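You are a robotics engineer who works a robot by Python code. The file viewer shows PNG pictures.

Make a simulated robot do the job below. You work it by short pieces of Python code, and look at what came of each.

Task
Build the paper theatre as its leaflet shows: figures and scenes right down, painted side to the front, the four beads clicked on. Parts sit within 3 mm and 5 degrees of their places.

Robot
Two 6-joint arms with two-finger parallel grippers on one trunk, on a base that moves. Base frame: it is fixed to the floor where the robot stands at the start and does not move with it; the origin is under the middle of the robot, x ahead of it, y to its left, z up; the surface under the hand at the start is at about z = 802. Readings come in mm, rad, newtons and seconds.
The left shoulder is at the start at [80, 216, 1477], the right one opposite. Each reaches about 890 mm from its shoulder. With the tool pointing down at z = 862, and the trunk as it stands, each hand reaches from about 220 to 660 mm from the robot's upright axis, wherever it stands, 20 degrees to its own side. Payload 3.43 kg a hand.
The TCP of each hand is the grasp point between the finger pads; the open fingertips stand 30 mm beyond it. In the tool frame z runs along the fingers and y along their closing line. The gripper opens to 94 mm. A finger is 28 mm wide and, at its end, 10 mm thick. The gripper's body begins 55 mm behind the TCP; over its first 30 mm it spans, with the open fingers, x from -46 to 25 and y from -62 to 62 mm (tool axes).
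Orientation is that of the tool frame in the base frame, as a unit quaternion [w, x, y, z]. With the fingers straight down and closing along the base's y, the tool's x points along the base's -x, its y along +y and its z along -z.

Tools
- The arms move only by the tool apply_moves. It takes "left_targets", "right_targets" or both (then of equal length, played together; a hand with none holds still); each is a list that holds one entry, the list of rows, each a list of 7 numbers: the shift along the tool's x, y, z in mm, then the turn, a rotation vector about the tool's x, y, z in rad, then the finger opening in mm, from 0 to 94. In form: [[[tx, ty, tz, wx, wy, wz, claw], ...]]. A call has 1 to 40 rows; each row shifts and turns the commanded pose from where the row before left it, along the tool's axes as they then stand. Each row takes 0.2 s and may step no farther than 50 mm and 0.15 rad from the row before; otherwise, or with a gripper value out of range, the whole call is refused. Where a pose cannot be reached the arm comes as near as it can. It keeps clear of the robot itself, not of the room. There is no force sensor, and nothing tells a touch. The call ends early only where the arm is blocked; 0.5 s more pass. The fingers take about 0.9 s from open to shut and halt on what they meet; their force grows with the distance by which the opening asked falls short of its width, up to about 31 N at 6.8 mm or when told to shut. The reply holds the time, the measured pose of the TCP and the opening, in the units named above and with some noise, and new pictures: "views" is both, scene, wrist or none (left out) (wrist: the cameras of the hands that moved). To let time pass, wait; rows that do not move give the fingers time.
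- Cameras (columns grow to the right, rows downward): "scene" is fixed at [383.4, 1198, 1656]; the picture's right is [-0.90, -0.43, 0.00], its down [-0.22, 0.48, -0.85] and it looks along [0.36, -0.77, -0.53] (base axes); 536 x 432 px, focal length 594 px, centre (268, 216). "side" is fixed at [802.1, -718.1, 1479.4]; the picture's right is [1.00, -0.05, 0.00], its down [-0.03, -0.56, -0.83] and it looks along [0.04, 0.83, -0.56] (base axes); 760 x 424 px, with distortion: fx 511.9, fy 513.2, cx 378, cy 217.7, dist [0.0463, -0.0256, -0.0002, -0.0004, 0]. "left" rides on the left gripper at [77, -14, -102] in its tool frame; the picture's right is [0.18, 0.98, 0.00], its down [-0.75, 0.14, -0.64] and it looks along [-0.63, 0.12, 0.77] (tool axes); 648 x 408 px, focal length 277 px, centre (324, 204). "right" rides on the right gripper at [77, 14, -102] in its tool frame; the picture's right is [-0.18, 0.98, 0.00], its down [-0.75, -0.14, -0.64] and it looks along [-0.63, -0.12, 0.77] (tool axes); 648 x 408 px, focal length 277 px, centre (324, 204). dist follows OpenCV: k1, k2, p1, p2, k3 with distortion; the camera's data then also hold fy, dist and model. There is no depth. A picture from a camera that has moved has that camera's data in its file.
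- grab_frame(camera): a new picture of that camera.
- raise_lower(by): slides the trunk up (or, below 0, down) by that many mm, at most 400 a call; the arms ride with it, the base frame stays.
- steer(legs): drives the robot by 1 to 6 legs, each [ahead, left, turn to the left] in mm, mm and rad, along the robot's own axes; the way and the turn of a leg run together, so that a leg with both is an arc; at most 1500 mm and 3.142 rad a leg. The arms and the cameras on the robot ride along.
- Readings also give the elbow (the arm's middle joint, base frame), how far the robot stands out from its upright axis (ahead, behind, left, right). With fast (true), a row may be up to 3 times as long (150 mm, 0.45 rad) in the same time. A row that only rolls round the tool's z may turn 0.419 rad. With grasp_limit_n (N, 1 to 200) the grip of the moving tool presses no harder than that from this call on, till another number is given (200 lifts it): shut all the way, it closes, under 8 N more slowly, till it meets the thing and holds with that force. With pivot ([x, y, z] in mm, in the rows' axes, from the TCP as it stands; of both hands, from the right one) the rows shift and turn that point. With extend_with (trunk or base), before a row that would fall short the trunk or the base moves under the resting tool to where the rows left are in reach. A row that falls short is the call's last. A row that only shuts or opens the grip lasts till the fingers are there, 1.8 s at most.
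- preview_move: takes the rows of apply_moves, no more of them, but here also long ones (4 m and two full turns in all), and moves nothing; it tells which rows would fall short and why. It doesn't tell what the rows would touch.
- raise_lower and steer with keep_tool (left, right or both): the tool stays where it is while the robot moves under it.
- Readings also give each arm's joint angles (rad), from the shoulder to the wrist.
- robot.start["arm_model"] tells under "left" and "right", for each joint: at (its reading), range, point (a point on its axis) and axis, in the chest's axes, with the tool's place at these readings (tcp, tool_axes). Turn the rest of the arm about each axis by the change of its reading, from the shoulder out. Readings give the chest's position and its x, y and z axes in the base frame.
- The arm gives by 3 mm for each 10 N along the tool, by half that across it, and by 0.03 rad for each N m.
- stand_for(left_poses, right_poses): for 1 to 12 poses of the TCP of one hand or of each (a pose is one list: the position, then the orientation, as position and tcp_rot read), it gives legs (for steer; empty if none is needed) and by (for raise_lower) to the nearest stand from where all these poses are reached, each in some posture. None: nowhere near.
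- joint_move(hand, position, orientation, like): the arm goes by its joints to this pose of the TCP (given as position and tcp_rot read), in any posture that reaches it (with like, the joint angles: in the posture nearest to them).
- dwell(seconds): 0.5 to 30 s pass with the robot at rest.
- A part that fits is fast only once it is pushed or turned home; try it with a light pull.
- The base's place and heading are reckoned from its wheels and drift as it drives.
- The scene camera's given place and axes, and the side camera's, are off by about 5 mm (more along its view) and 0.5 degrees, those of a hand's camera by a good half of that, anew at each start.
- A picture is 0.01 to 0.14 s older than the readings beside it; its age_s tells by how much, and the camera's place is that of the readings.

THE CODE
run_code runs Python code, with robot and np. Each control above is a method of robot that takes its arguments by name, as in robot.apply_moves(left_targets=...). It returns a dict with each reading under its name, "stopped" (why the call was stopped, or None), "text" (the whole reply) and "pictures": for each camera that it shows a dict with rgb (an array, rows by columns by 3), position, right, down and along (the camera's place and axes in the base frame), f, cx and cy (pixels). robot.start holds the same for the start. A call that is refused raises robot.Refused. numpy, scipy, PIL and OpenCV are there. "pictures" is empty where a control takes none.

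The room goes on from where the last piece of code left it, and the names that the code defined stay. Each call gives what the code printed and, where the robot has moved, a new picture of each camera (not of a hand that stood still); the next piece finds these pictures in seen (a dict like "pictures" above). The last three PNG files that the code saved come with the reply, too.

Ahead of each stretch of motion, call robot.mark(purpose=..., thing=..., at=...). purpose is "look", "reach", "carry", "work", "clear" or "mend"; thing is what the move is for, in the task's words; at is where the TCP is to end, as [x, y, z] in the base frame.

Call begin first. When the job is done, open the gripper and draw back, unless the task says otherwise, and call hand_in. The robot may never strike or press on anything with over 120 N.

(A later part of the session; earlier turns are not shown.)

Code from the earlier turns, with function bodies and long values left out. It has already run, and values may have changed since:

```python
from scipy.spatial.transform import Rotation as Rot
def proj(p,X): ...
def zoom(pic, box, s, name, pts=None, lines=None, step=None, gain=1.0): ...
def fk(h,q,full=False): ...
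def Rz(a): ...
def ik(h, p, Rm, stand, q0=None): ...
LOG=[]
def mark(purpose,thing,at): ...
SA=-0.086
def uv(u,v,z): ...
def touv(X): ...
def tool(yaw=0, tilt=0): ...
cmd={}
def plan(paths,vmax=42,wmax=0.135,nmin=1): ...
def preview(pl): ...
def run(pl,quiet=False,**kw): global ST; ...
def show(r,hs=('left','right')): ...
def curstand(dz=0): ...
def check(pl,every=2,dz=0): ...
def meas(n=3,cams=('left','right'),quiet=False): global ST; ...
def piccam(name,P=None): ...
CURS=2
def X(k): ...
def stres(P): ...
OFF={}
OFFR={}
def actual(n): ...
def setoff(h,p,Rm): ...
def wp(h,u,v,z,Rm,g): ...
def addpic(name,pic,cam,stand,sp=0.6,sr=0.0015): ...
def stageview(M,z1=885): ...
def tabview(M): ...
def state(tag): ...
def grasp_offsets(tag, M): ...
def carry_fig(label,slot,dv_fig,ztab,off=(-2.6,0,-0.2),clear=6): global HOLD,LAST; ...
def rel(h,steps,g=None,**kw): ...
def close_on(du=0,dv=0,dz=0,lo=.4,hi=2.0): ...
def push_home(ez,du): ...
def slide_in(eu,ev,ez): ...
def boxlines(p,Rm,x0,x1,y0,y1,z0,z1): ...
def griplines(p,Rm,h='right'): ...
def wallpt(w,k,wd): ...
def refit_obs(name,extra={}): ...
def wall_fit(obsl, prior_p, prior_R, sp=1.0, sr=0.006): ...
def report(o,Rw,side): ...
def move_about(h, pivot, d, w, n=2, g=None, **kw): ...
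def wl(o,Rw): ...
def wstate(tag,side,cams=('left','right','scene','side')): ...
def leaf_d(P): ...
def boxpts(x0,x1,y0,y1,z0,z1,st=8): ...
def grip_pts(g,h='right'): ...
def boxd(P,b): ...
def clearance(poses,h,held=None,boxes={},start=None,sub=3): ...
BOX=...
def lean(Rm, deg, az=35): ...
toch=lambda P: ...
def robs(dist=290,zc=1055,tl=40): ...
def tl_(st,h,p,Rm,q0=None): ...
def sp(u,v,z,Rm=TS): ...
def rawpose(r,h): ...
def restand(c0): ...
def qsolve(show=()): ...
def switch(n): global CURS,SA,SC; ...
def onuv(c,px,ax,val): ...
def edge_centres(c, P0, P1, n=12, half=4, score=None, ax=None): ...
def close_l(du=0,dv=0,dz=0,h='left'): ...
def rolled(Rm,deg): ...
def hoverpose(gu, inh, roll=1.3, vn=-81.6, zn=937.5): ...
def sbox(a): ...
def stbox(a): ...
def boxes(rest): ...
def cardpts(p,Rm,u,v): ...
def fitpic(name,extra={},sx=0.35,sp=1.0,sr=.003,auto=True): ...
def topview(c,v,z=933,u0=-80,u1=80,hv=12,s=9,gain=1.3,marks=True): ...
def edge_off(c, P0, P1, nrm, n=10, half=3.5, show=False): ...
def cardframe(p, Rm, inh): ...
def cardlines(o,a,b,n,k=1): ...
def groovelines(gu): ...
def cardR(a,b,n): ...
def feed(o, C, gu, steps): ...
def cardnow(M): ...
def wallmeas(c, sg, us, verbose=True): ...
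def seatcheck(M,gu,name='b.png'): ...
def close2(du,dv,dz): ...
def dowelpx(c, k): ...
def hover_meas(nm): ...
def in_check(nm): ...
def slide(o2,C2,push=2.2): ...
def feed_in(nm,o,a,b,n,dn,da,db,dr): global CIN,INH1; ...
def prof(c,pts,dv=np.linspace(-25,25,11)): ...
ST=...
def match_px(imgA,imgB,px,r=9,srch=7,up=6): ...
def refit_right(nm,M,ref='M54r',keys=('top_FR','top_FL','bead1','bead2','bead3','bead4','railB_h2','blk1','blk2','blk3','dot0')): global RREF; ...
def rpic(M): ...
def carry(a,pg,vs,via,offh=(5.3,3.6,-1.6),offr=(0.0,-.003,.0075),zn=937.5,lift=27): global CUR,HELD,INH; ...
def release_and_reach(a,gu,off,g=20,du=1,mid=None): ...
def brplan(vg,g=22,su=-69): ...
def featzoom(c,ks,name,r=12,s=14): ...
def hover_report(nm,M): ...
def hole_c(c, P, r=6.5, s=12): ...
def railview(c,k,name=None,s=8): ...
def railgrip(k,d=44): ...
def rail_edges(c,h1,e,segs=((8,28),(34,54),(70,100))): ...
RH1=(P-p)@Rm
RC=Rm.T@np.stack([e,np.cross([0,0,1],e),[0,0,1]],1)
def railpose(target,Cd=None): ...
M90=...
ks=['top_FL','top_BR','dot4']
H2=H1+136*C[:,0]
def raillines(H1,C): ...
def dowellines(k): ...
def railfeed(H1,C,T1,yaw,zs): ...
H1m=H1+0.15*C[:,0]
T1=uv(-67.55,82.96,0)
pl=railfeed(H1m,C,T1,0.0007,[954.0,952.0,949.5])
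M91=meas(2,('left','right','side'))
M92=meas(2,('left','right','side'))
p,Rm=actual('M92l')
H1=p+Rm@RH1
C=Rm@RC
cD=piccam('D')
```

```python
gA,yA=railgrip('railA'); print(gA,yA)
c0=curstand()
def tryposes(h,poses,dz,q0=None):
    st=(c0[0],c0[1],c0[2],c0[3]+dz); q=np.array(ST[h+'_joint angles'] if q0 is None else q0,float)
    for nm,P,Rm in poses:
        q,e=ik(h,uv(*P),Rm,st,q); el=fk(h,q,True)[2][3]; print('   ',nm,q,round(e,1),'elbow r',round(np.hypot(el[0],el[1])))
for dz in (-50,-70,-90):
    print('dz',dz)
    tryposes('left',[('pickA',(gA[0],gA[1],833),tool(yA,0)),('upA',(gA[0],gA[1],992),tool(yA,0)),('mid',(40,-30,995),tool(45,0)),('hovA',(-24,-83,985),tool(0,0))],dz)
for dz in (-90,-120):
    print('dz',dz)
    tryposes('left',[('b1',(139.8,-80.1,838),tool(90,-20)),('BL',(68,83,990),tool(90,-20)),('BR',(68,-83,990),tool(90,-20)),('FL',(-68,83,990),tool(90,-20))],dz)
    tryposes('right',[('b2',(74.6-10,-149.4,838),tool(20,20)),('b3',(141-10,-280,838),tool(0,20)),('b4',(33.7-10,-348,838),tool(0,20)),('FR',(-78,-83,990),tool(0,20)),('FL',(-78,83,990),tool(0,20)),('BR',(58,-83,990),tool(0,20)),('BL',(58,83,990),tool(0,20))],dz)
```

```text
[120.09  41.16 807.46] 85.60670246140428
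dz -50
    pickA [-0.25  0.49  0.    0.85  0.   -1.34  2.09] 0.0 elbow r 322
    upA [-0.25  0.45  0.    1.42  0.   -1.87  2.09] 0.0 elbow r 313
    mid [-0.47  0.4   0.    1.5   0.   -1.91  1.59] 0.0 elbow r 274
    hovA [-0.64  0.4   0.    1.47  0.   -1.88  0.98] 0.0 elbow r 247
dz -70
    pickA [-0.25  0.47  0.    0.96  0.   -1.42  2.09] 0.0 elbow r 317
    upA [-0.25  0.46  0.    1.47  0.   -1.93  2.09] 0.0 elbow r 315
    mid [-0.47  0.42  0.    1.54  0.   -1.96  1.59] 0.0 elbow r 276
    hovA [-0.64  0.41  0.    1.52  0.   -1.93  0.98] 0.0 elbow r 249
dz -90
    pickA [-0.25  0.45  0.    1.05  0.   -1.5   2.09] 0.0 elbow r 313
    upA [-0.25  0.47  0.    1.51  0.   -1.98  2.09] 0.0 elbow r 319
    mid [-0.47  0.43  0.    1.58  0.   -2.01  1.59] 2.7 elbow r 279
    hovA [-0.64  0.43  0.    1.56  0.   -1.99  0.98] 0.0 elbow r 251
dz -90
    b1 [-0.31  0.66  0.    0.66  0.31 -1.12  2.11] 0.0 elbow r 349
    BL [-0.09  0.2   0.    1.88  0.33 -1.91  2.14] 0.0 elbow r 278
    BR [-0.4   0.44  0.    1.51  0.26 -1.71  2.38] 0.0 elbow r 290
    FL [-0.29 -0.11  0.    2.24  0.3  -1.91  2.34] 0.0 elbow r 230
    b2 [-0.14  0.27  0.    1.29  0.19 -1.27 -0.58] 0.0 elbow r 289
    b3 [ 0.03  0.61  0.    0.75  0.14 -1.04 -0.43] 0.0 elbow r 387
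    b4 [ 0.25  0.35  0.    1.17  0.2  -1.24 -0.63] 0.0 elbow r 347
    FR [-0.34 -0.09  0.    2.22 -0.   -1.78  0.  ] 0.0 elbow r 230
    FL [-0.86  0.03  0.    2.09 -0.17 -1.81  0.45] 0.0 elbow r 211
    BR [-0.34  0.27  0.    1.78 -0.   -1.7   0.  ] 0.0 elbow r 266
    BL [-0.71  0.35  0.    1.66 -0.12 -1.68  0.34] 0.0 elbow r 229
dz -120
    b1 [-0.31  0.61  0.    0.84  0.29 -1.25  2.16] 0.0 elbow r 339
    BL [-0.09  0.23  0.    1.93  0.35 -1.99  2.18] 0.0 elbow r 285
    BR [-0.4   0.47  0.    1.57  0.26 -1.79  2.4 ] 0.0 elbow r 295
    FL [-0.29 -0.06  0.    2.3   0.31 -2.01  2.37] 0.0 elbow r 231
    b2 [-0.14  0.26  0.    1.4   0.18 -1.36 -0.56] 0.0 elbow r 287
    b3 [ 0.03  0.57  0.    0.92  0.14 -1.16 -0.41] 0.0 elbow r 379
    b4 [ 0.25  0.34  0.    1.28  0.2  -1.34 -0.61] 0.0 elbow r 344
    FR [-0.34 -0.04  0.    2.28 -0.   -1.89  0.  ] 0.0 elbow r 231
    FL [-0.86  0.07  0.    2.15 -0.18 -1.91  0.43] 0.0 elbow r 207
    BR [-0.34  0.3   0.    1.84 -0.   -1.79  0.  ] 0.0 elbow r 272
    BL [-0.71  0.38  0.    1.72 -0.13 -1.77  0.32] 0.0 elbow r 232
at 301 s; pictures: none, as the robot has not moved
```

```python
gA,yA=railgrip('railA',36); RA_=tool(yA,0); print(gA)
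p0,R0_=cmd['left']; mark('clear','yellow rail',uv(-24,83,990))
run({'left':[(p0+Rz(SA)@[0,.8,2.8],R0_,0),(p0+Rz(SA)@[0,.8,2.8],R0_,24)]},quiet=True); print('gap',ST['left_finger_gap'])
p1=cmd['left'][0]
OFF['left']=Rz(SA)@np.array([4,2.2,1.5])
pl=plan({'left':[(p1+[0,0,22],R0_,25),wp('left',40,66,1004,tool(40,0),30),wp('left',gA[0],gA[1],1000,RA_,30)]},vmax=42)
BOX['railL']=(-78,79,75,91,933,940)
B=boxes([]); B['placed']=(-51,52,-83,83,823,932.4); B['rhand']=(-260,-140,-70,30,990,1130); B['railL']=BOX['railL']
clearance(pl['left'],'left',None,B); check(pl,3); t=preview(pl); print(t)
if t.startswith('every') and ST['left_finger_gap']>20:
    mark('reach','second yellow rail',uv(gA[0],gA[1],833)); run(pl)
    M93=meas(2,('left','right','side')); addpic('M93l',M93['left'],'left',CURS)
    zoom(rpic(M93),(405,70,490,175),10,'c.png',gain=1.3,lines=raillines(uv(-67.6,83,938.9),Rz(SA))[:2])
    cD=piccam('D'); cD['rgb']=M93['side']['rgb']; zoom(cD,(310,155,405,195),14,'a.png',gain=1.2)
    zoom(piccam('M93l'),(0,0,648,280),2.5,'b.png',gain=1.3,pts=[X(k) for k in ['top_FL','top_BL','top_FR','top_BR','railA_h1','railA_h2']])
```

```text
[119.48  33.18 807.46]
gap 23.9
{'hand/wallL': (12.2, 0), 'hand/FL': (28.8, 0), 'hand/BL': (27.0, 8), 'hand/placed': (11.5, 0), 'hand/rhand': (26.3, 0), 'hand/railL': (6.0, 0)}
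left 0 [-27.39  80.52 988.74] tip [-27.49  80.53 958.74] q [-0.39  0.03  0.    1.83  0.   -1.86  0.74] err 0.0 elb [ 123.88  197.61 -360.88]
left 3 [   8.23   71.65 1001.09] tip [  8.14  71.65 971.09] q [-0.34  0.12  0.    1.76  0.   -1.88  1.09] err 0.0 elb [ 156.63  188.08 -354.73]
left 6 [  46.55   60.28 1002.49] tip [ 46.46  60.28 972.49] q [-0.31  0.23  0.    1.63  0.   -1.86  1.45] err 0.0 elb [ 191.43  180.05 -344.61]
left 9 [  86.18   44.55 1001.45] tip [ 86.09  44.55 971.45] q [-0.28  0.34  0.    1.46  0.   -1.8   1.82] err 0.0 elb [ 229.55  171.87 -328.83]
left 12 [115.48  30.98 998.5 ] tip [115.39  30.98 968.5 ] q [-0.27  0.44  0.    1.31  0.   -1.74  2.1 ] err 0.0 elb [ 259.12  165.6  -312.74]
every row is in reach
left t 304.7 uvz [ 119.13   33.8  1000.1 ] meas-cmd [3.65 2.82 1.6 ] mrad [ 0. -0. -1.] gap 29.8 q [-0.26  0.44  0.    1.3   0.   -1.75  2.09] chest 1499.0
left uvz [120.41  33.24 999.51] meas-cmd [4.93 2.27 1.01] mrad [-0.  -0.3 -0.8] sd [1.29 0.7  0.49] gap 29.8 chest 1499.0
right uvz [-167.26  -21.16 1026.66] meas-cmd [-0.42  2.52 -1.01] mrad [ 3.5 -0.6 -3.9] sd [0.39 0.41 0.64] gap 24.4 chest 1499.0
at 306 s; pictures: scene, left, side, c.png, a.png, b.png
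```

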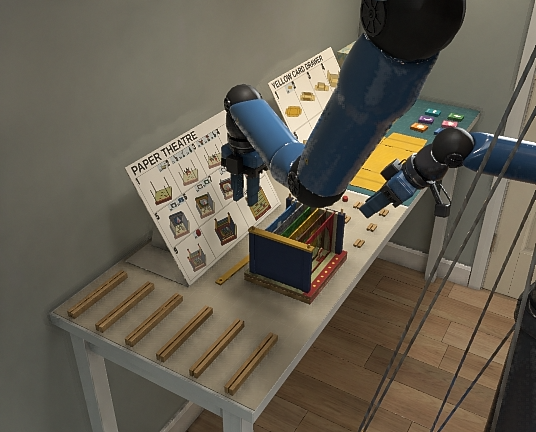

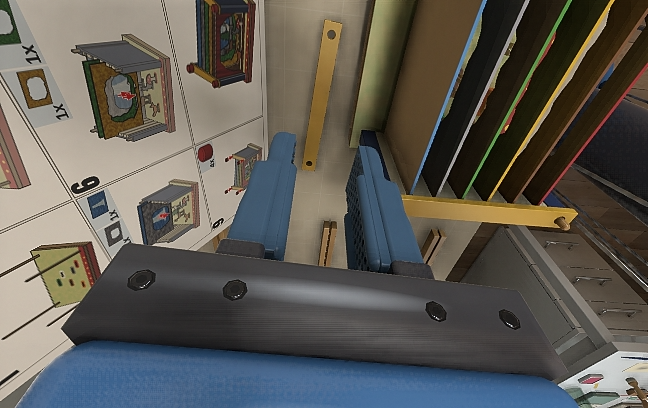

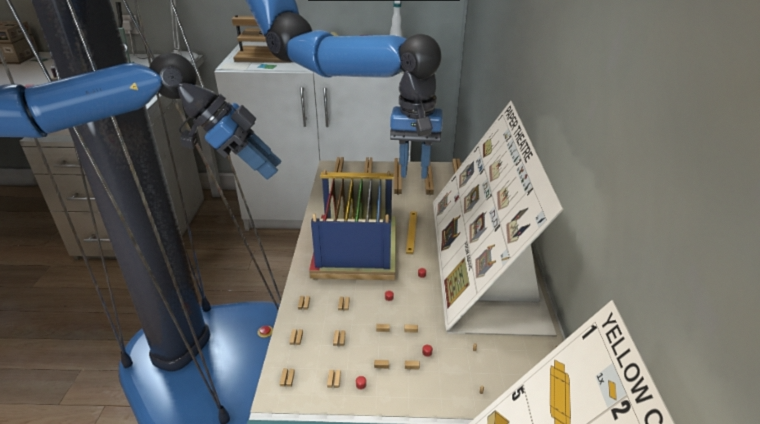

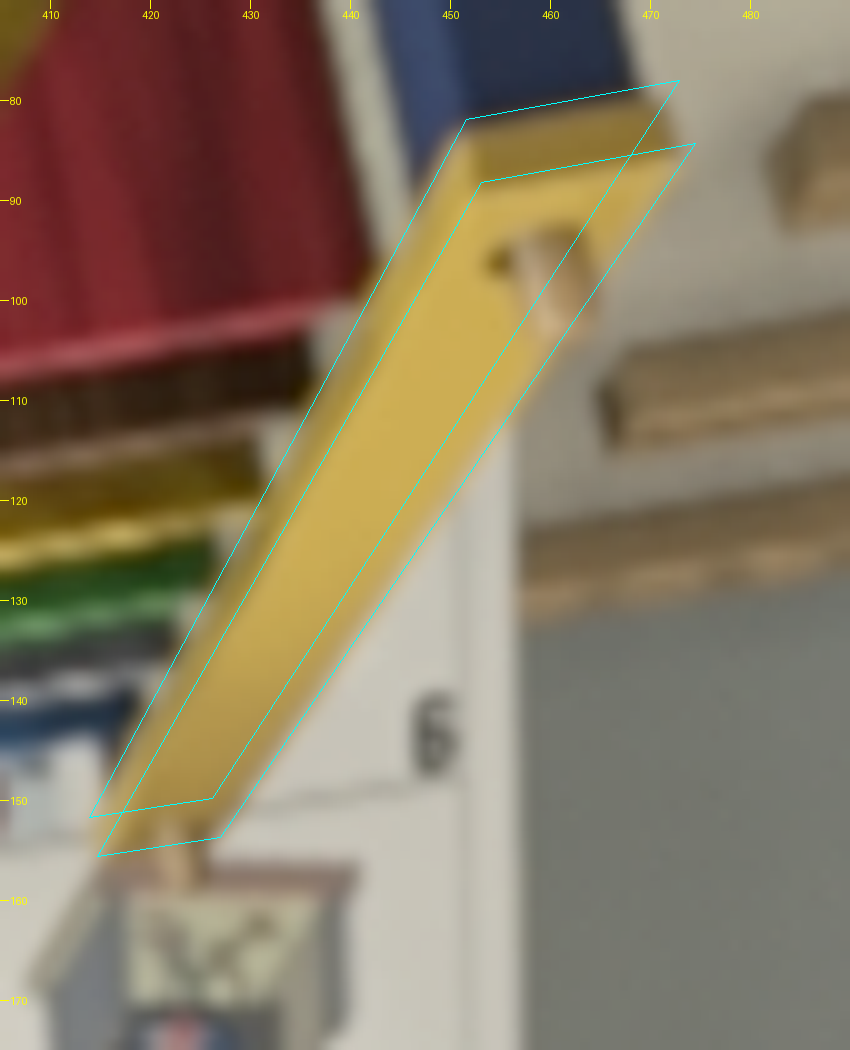

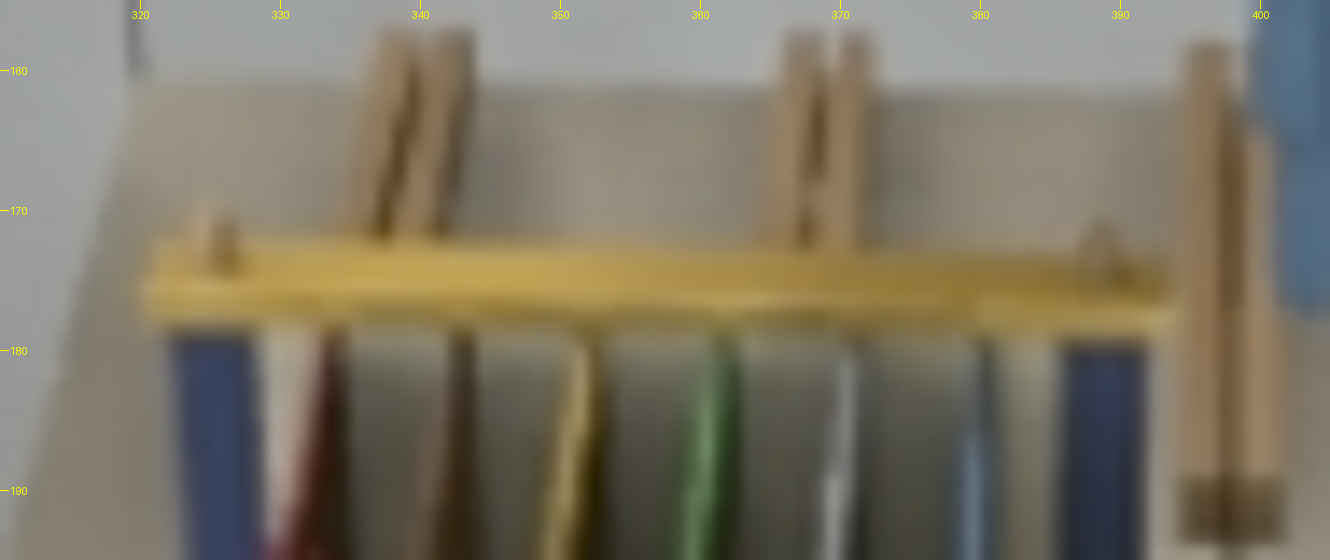

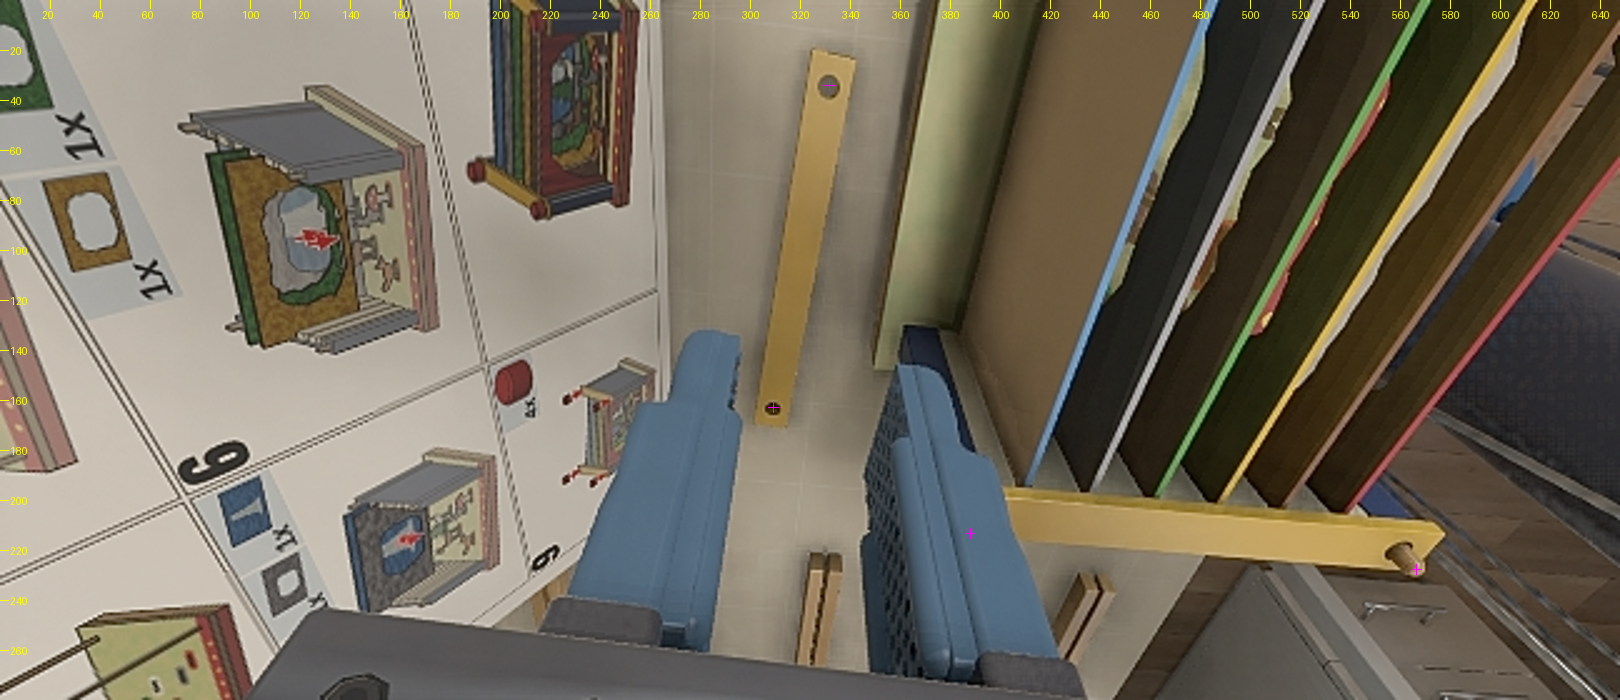

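```python
r=robot.raise_lower(by=-75,keep_tool='right'); ST=r; LOG.append(r)
cmd['left']=(cmd['left'][0]+[0,0,-75],cmd['left'][1]); show(r)
M94=meas(2,('left','right')); addpic('M94l',M94['left'],'left',CURS); c=piccam('M94l')
ex={k:proj(c,hole_c(c,X(k))[0])[0] for k in ['railA_h1','railA_h2']}
fitpic('M94l',ex,sx=.2,auto=False)
zoom(piccam('M94l'),(200,0,500,280),4,'a.png',gain=1.3,pts=[X(k) for k in ['top_BL','railA_h1','railA_h2']],lines=[[uv(88,-20,823.8),uv(88,90,823.8)]])
```

```text
left t 307.5 uvz [118.97  34.69 924.3 ] meas-cmd [3.49 3.71 0.8 ] mrad [ 0. -0. -1.] gap 29.8 q [-0.26  0.44  0.    1.3   0.   -1.74  2.09] chest 1424.4
right t 307.5 uvz [-167.77  -20.99 1027.8 ] meas-cmd [-0.93  2.69  0.12] mrad [ 3. -0. -4.] gap 24.4 q [-0.74 -0.53  0.    2.51 -0.26 -1.32  0.37] chest 1424.4
left uvz [119.62  33.78 924.62] meas-cmd [4.14 2.8  1.12] mrad [ 0.2 -1.3 -2. ] sd [0.38 0.76 0.37] gap 29.8 chest 1424.4
right uvz [-167.32  -20.77 1026.93] meas-cmd [-0.48  2.9  -0.75] mrad [ 1.8  0.2 -3. ] sd [0.52 0.28 0.43] gap 24.4 chest 1424.4
M94l {'railA_h1': 0.03, 'railA_h2': 0.03} 
 actual [120.47  33.07 924.78] d [ 0.85 -0.71  0.16] [-0.31 -0.93 -0.39]
at 309 s; pictures: scene, left, side, a.png
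```

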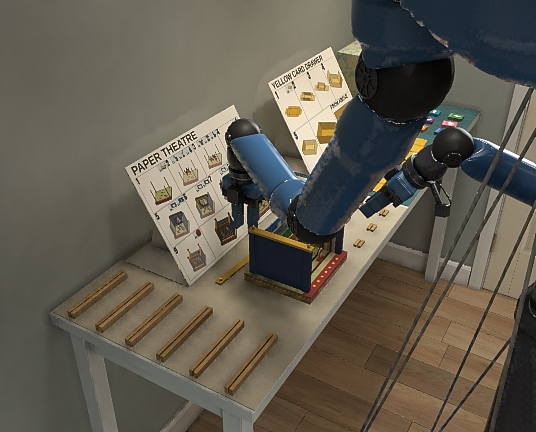

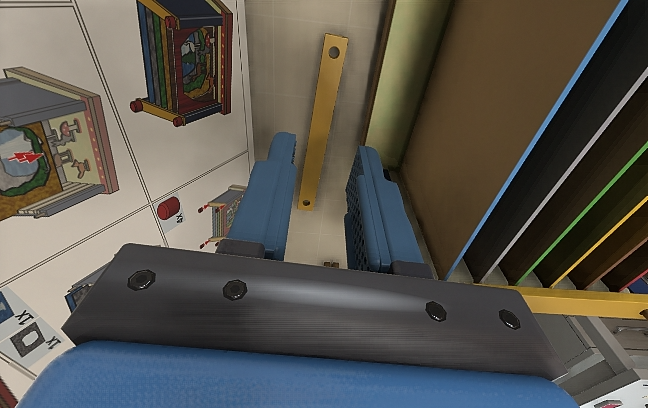

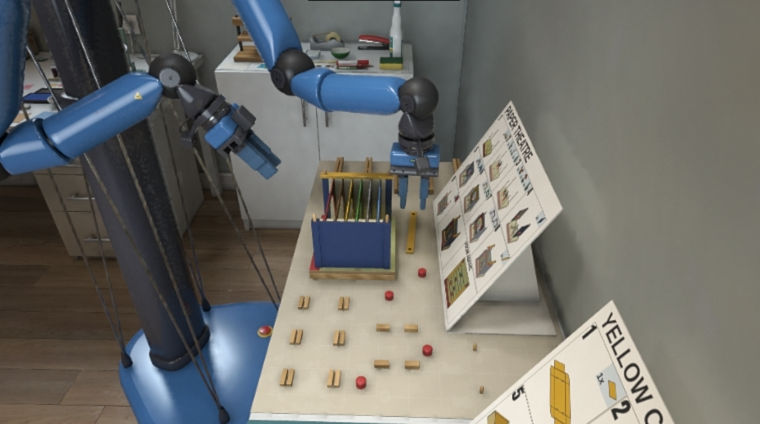

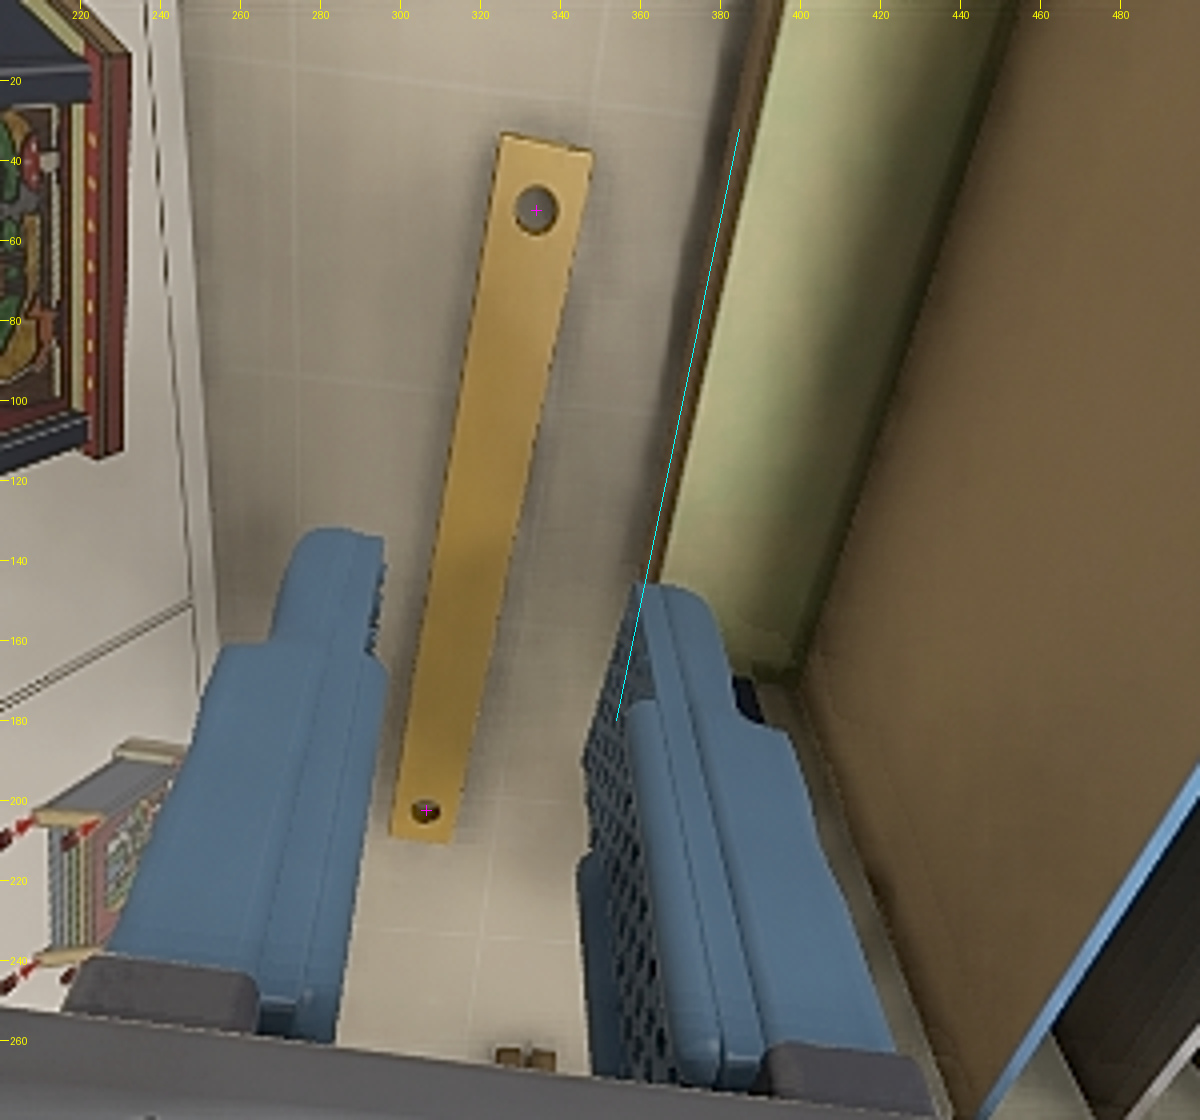

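```python
setoff('left',*actual('M94l'))
pl=plan({'left':[wp('left',gA[0]+.3,gA[1],838.5,RA_,28)]},vmax=30)
B=boxes([]); B['placed']=(-51,52,-83,83,823,932.4); B['railL']=BOX['railL']; B['stage']=(-86,86,-100,100,802,824)
clearance(pl['left'],'left',None,B); t=preview(pl); print(t)
if t.startswith('every'):
    run(pl)
    M95=meas(2,('left',)); addpic('M95l',M95['left'],'left',CURS); c=piccam('M95l')
    h1=X('railA_h1'); e=X('railA_h2')-h1; e[2]=0; e/=np.linalg.norm(e)
    E=rail_edges(c,h1,e,((6,22),(28,44),(60,90))); print(E); P,d=hole_c(c,h1); print(touv(P),touv(h1),d)
    zoom(c,(200,0,500,280),4,'a.png',gain=1.3,pts=[X(k) for k in ['railA_h1','railA_h2']])
```

```text
left actual [120.47  33.07 924.78] off [4.99 2.09 1.28] mrad [-0.15 -2.2  -2.43]
{'hand/leaflet': (27.5, 3), 'hand/wallL': (11.6, 3), 'hand/wallR': (35.0, 3), 'hand/BL': (15.1, 3), 'hand/BR': (39.9, 3), 'hand/placed': (16.2, 3), 'hand/railL': (6.0, 3), 'hand/stage': (8.7, 2)}
every row is in reach
left t 310.1 uvz [118.55  32.16 837.8 ] meas-cmd [3.76 1.07 0.58] mrad [-2. -4.  3.] gap 28.1 q [-0.27  0.46  0.    0.99 -0.   -1.45  2.11] chest 1424.4
left uvz [119.14  31.82 837.92] meas-cmd [4.35 0.73 0.7 ] mrad [-0.2 -4.3  2.5] sd [0.52 0.24 0.08] gap 28.1 chest 1424.4
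right uvz [-167.86  -21.1  1027.3 ] meas-cmd [-1.02  2.58 -0.38] mrad [ 2.9 -0.3 -3.8] sd [0. 0. 0.] gap 24.4 chest 1424.4
[[14.   -0.03 15.57]
 [36.   -0.08 16.  ]
 [75.   -0.33 16.39]]
[116.72  -2.73 807.46] [116.72  -2.71 807.46] 7.261163534161159
at 311 s; pictures: scene, left, side, a.png
```

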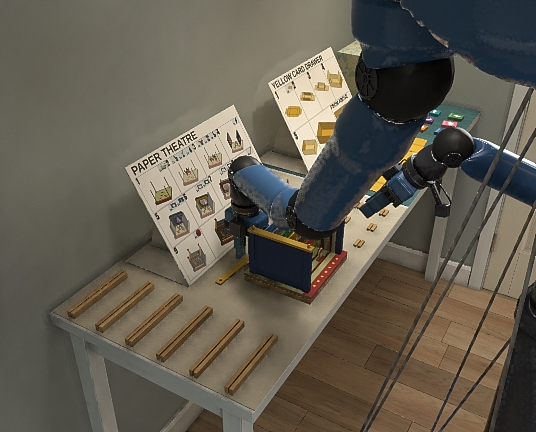

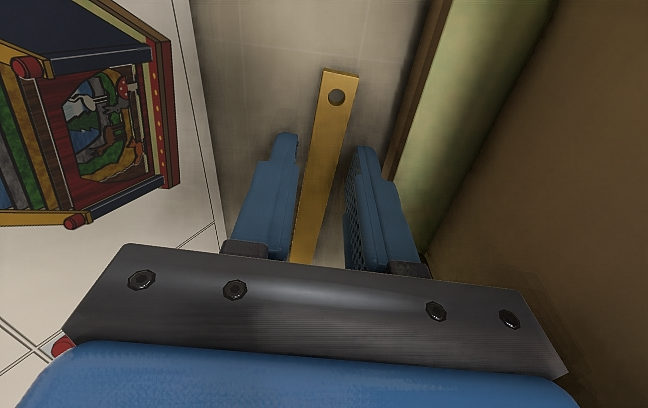

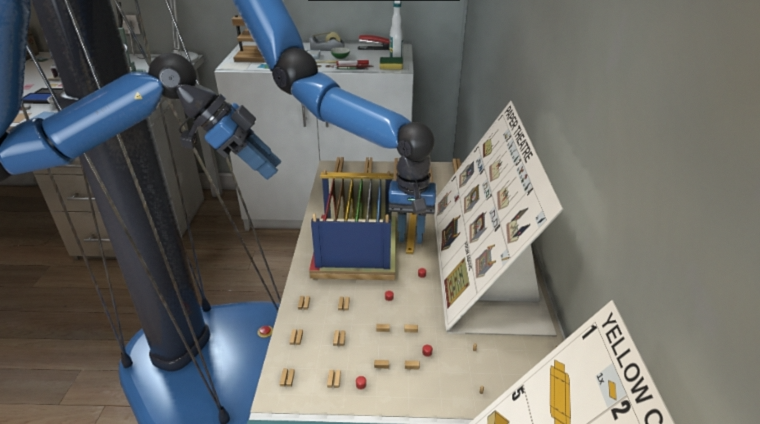

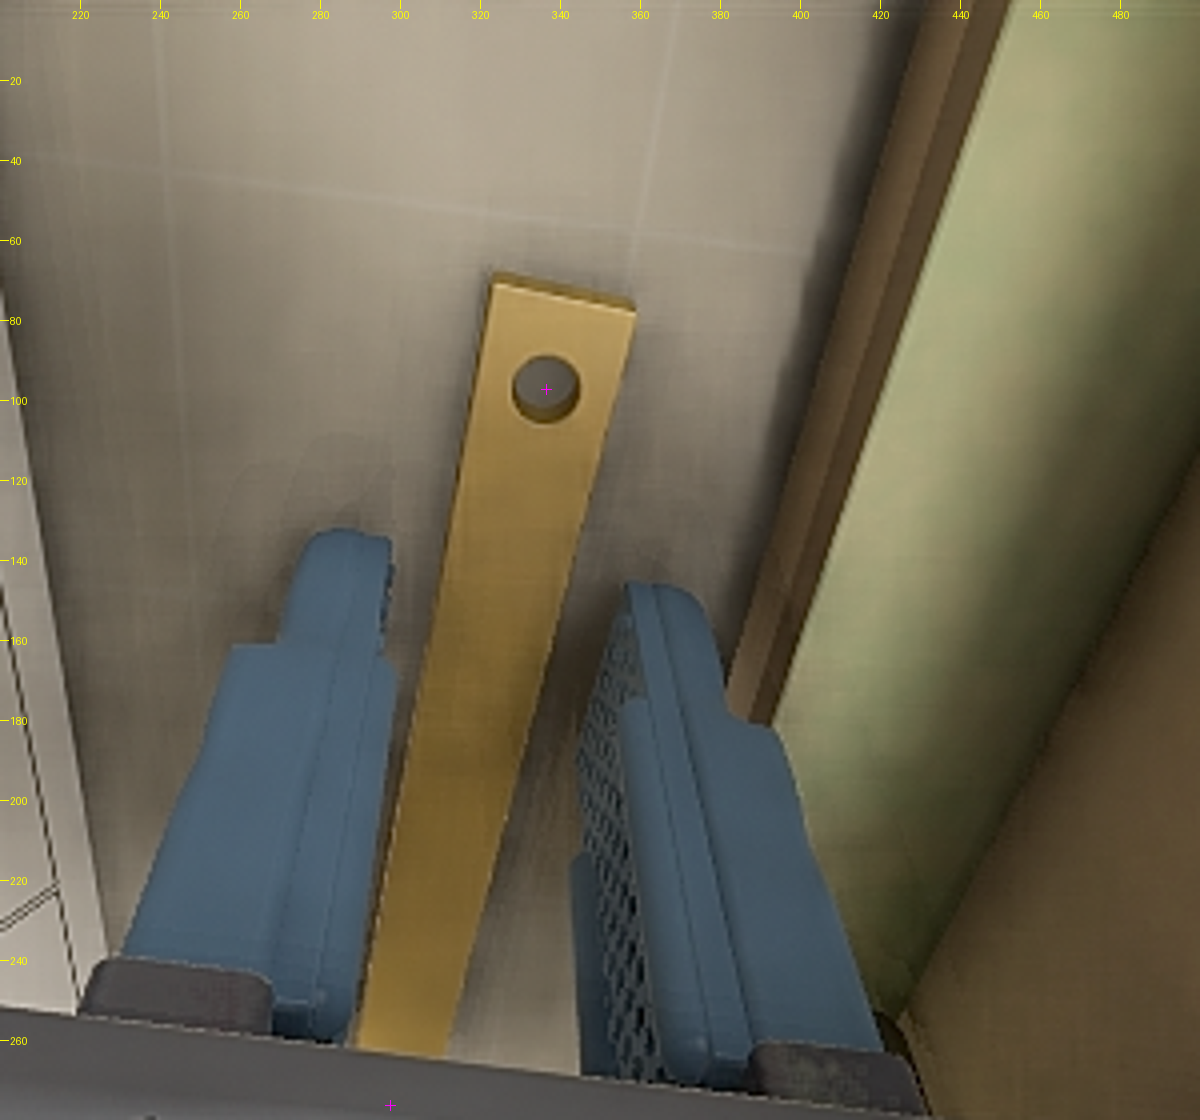

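```python
p,Rm=actual('M95l'); w=np.cross([0,0,1],e)
lat=(h1+36*e+E[1,1]*w-(p+32*Rm[:,2]))@w; yaw=np.arctan2(*(e[[1,0]]))+np.polyfit(E[:,0],E[:,1],1)[0]-np.arctan2(-Rm[1,0],-Rm[0,0]); print(lat,yaw)
p0,R0_=cmd['left']; Q=Rot.from_rotvec(np.cross(Rm[:,2],[0,0,-1])+[0,0,yaw]).as_matrix()
p1=p0+lat*w+[0,0,832.8-p[2]]
run({'left':[(p1+[0,0,1.5],Q@R0_,25),(p1,Q@R0_,23),(p1,Q@R0_,0)]})
M96=meas(2,('left',)); addpic('M96l',M96['left'],'left',CURS); c=piccam('M96l')
E=rail_edges(c,h1,e,((6,13),(13,20))); print(E); P,d=hole_c(c,h1); print(touv(P),d)
zoom(c,(230,40,430,220),5,'a.png',gain=1.3,pts=[h1])
p,Rm=actual('M96l'); RH1=(P-p)@Rm; RC=np.diag([-1.,1,-1]); RC=Rm.T@np.stack([e,w,[0,0,1]],1); print(RH1,Rot.from_matrix(RC@np.diag([-1.,1,-1])).as_rotvec()*1000)
HELD=RH1+boxpts(-10,146,-8,8,-5.5,0,6)@RC.T
hp,hR=railpose(uv(-67.6,-83.1,958.0)); hu=touv(hp); print(hu)
OFF['left']=Rz(SA)@np.array([4.0,2.2,0.3]); OFFR['left']=Rot.from_rotvec(Rz(SA)@[.002,-.002,.0]).as_matrix()
p0,R0_=cmd['left']
pl=plan({'left':[(p0+[0,0,60],R0_,0),(p0+[0,0,130],R0_,0),wp('left',105,18,990,tool(76,0),0),wp('left',30,-45,992,tool(32,0),0),wp('left',hu[0]+4,hu[1]+3,990,tool(2,0),0),wp('left',*hu,hR,0)]},vmax=38)
B['rhand']=(-260,-140,-70,30,990,1130)
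clearance(pl['left'],'left',HELD,B); check(pl,2); t=preview(pl); print(t)
```

```text
-0.24554170366818168 -0.010049179526739671
left t 312.2 uvz [119.05  32.19 833.9 ] meas-cmd [4.01 1.12 1.8 ] mrad [ 1. -6.  3.] gap 14.9 q [-0.27  0.47  0.    0.97 -0.   -1.44  2.1 ] chest 1424.4
left uvz [118.88  32.78 833.49] meas-cmd [3.85 1.7  1.39] mrad [ 1.9 -6.5  3.6] sd [0.08 0.49 0.41] gap 14.9 chest 1424.4
right uvz [-167.86  -21.1  1027.3 ] meas-cmd [-1.02  2.58 -0.38] mrad [ 2.9 -0.3 -3.8] sd [0. 0. 0.] gap 24.4 chest 1424.4
[[ 9.5   0.61 15.65]
 [16.5   0.63 15.48]]
[116.15  -2.26 807.46] 7.118508656467512
[35.2  -0.05 25.95] [-2.08  2.23 -4.01]
[-32.46 -83.14 984.03]
{'hand/leaflet': (40.9, 0), 'hand/wallL': (12.2, 0), 'hand/wallR': (21.0, 15), 'hand/BL': (14.8, 0), 'hand/FR': (19.9, 15), 'hand/BR': (38.5, 0), 'hand/placed': (15.3, 0), 'hand/railL': (5.8, 0), 'hand/stage': (21.8, 0), 'hand/rhand': (11.1, 15), 'held/leaflet': (35.1, 0), 'held/wallL': (38.7, 4), 'held/wallR': (19.3, 15), 'held/BL': (40.4, 5), 'held/FR': (5.6, 15), 'held/BR': (5.3, 15), 'held/placed': (19.9, 15), 'held/railL': (33.5, 4), 'held/stage': (21.2, 0)}
left 0 [115.03  31.07 854.5 ] tip [114.91  31.08 824.5 ] q [-0.27  0.45  0.    1.07  0.   -1.52  2.1 ] err 0.0 elb [ 262.72  164.3  -310.44]
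left 2 [115.03  31.07 929.15] tip [114.91  31.08 899.15] q [-0.27  0.43  0.    1.32  0.   -1.76  2.1 ] err 0.0 elb [ 258.98  165.35 -312.78]
left 4 [103.61  18.47 988.44] tip [103.55  18.41 958.44] q [-0.31  0.46  0.    1.48  0.   -1.93  2.  ] err 0.0 elb [ 263.36  157.43 -308.84]
left 6 [ 79.04  -4.84 990.89] tip [ 78.99  -4.91 960.89] q [-0.37  0.45  0.    1.5   0.   -1.95  1.81] err 0.0 elb [ 255.95  146.46 -310.89]
left 8 [ 53.66 -26.42 991.53] tip [ 53.6  -26.48 961.53] q [-0.44  0.43  0.    1.52  0.   -1.96  1.61] err 0.0 elb [ 248.04  136.24 -312.82]
left 10 [ 26.1  -47.13 991.7 ] tip [ 26.04 -47.19 961.7 ] q [-0.51  0.42  0.    1.54  0.   -1.96  1.41] err 0.0 elb [ 239.33  126.28 -314.7 ]
left 12 [ -3.66 -65.06 991.36] tip [ -3.72 -65.12 961.36] q [-0.58  0.41  0.    1.56  0.   -1.97  1.22] err 0.0 elb [ 229.06  117.61 -317.15]
left 14 [-30.25 -80.84 989.9 ] tip [-30.32 -80.9  959.91] q [-0.64  0.4   0.    1.57  0.   -1.97  1.04] err 0.0 elb [ 220.48  109.84 -318.58]
left 15 [-36.46 -85.34 983.73] tip [-36.45 -85.46 953.73] q [-0.66  0.4   0.    1.55  0.   -1.95  1.  ] err 0.0 elb [ 217.41  108.63 -319.52]
every row is in reach
at 313 s; pictures: scene, left, side, a.png
```

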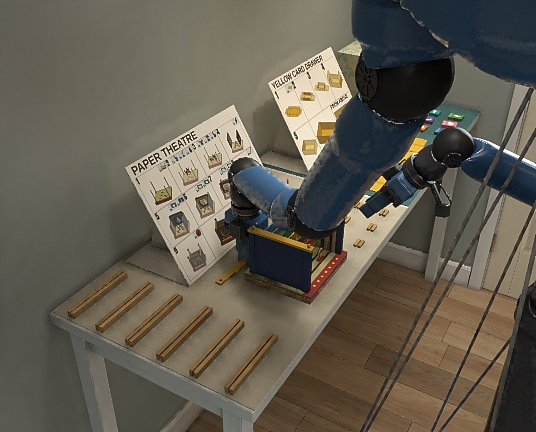

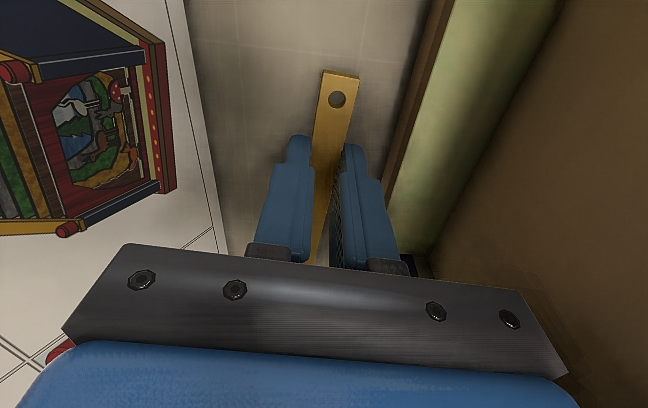

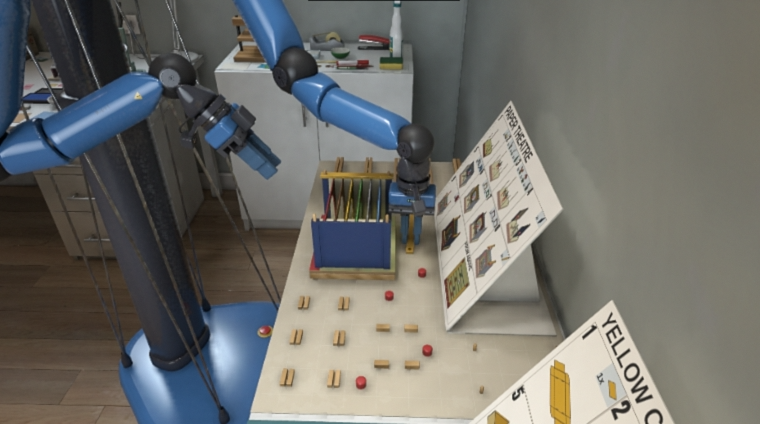

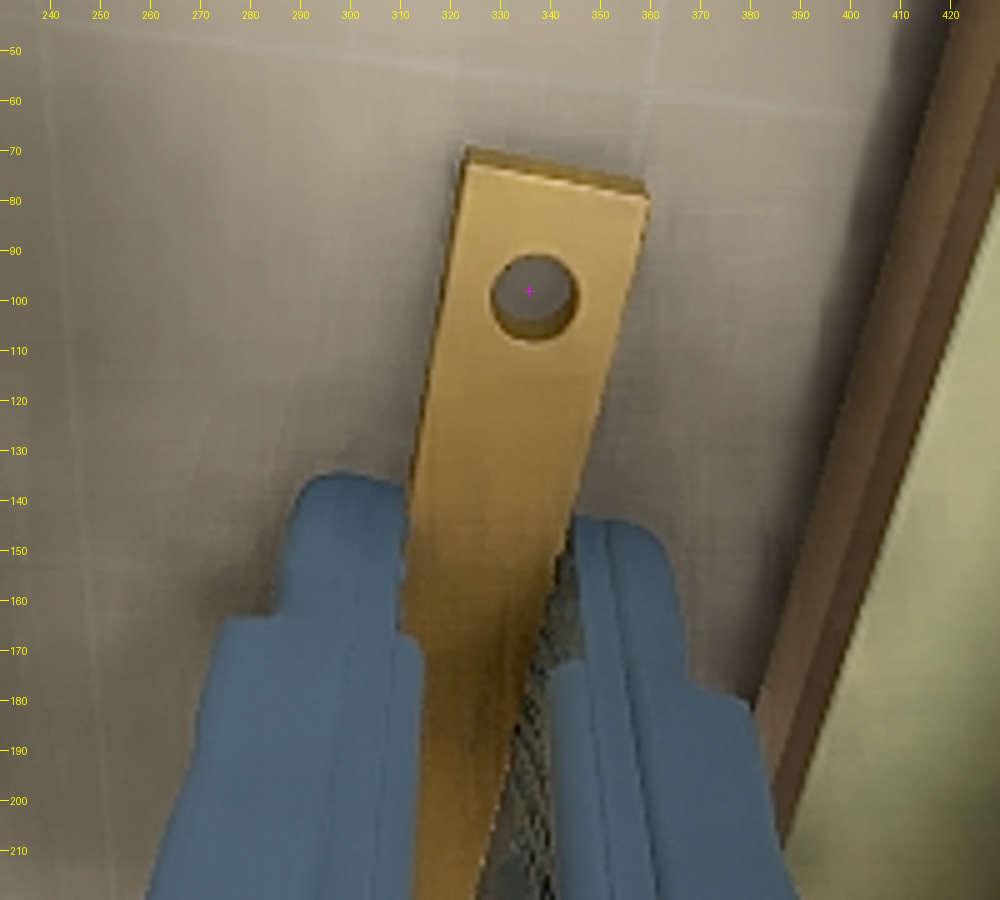

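```python
RC=np.diag([-1.,1,-1])
hp,hR=railpose(uv(-67.6,-83.1,958.0)); hu=touv(hp)
pl=plan({'left':[(p0+[0,0,60],R0_,0),(p0+[0,0,130],R0_,0),wp('left',105,18,990,tool(76,0),0),wp('left',30,-45,992,tool(32,0),0),wp('left',hu[0]+4,hu[1]+3,990,tool(2,0),0),wp('left',*hu,hR,0)]},vmax=38)
mark('carry','second yellow rail',hp); run(pl)
M97=meas(3,('left','right','side')); addpic('M97l',M97['left'],'left',CURS)
refit_right('M97r',M97,keys=('top_FL','bead3','bead4','blk1','blk2','blk3','dot0','bead2'))
p,Rm=actual('M97l'); H1=p+Rm@RH1; C=Rm@RC; print(touv(H1),touv(H1+136*C[:,0]),C[:,2]@Rz(SA))
zoom(piccam('M97l'),(305,55,375,120),14,'b.png',gain=1.5,lines=raillines(H1,C)+dowellines('top_FR'))
zoom(rpic(M97),(225,100,320,200),10,'c.png',gain=1.3,lines=raillines(H1,C)+dowellines('top_FR'))
cD=piccam('D'); cD['rgb']=M97['side']['rgb']; zoom(cD,(300,195,405,235),13,'a.png',gain=1.2,lines=raillines(H1,C)[:6]+dowellines('top_FR')+dowellines('top_BR'))
```

```text
left t 316.9 uvz [-30.56 -81.47 985.4 ] meas-cmd [5.84 3.78 1.75] mrad [ 4. -2.  6.] gap 14.9 q [-0.64  0.4   0.    1.55  0.   -1.96  0.99] chest 1424.4
left uvz [-29.83 -82.47 984.43] meas-cmd [6.57 2.79 0.78] mrad [ 3.6 -1.1 -0.6] sd [0.49 1.01 0.67] gap 14.9 chest 1424.4
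right uvz [-167.37  -20.81 1026.83] meas-cmd [-0.54  2.87 -0.85] mrad [ 2.5  0.2 -2.8] sd [0.51 0.29 0.47] gap 24.4 chest 1424.4
M97r {'bead3': 0.02, 'bead4': 0.06, 'blk1': 0.03, 'blk2': 0.18, 'blk3': 0.23, 'dot0': 0.1, 'bead2': 0.25} 
 actual [-167.2   -22.03 1027.38] d [ 0.17 -1.22  0.55] [ 1.5  -0.91 -0.99]
[-65.05 -82.45 958.51] [ 70.95 -82.54 958.38] [ 0. -0.  1.]
at 318 s; pictures: scene, left, side, b.png, c.png, a.png
```

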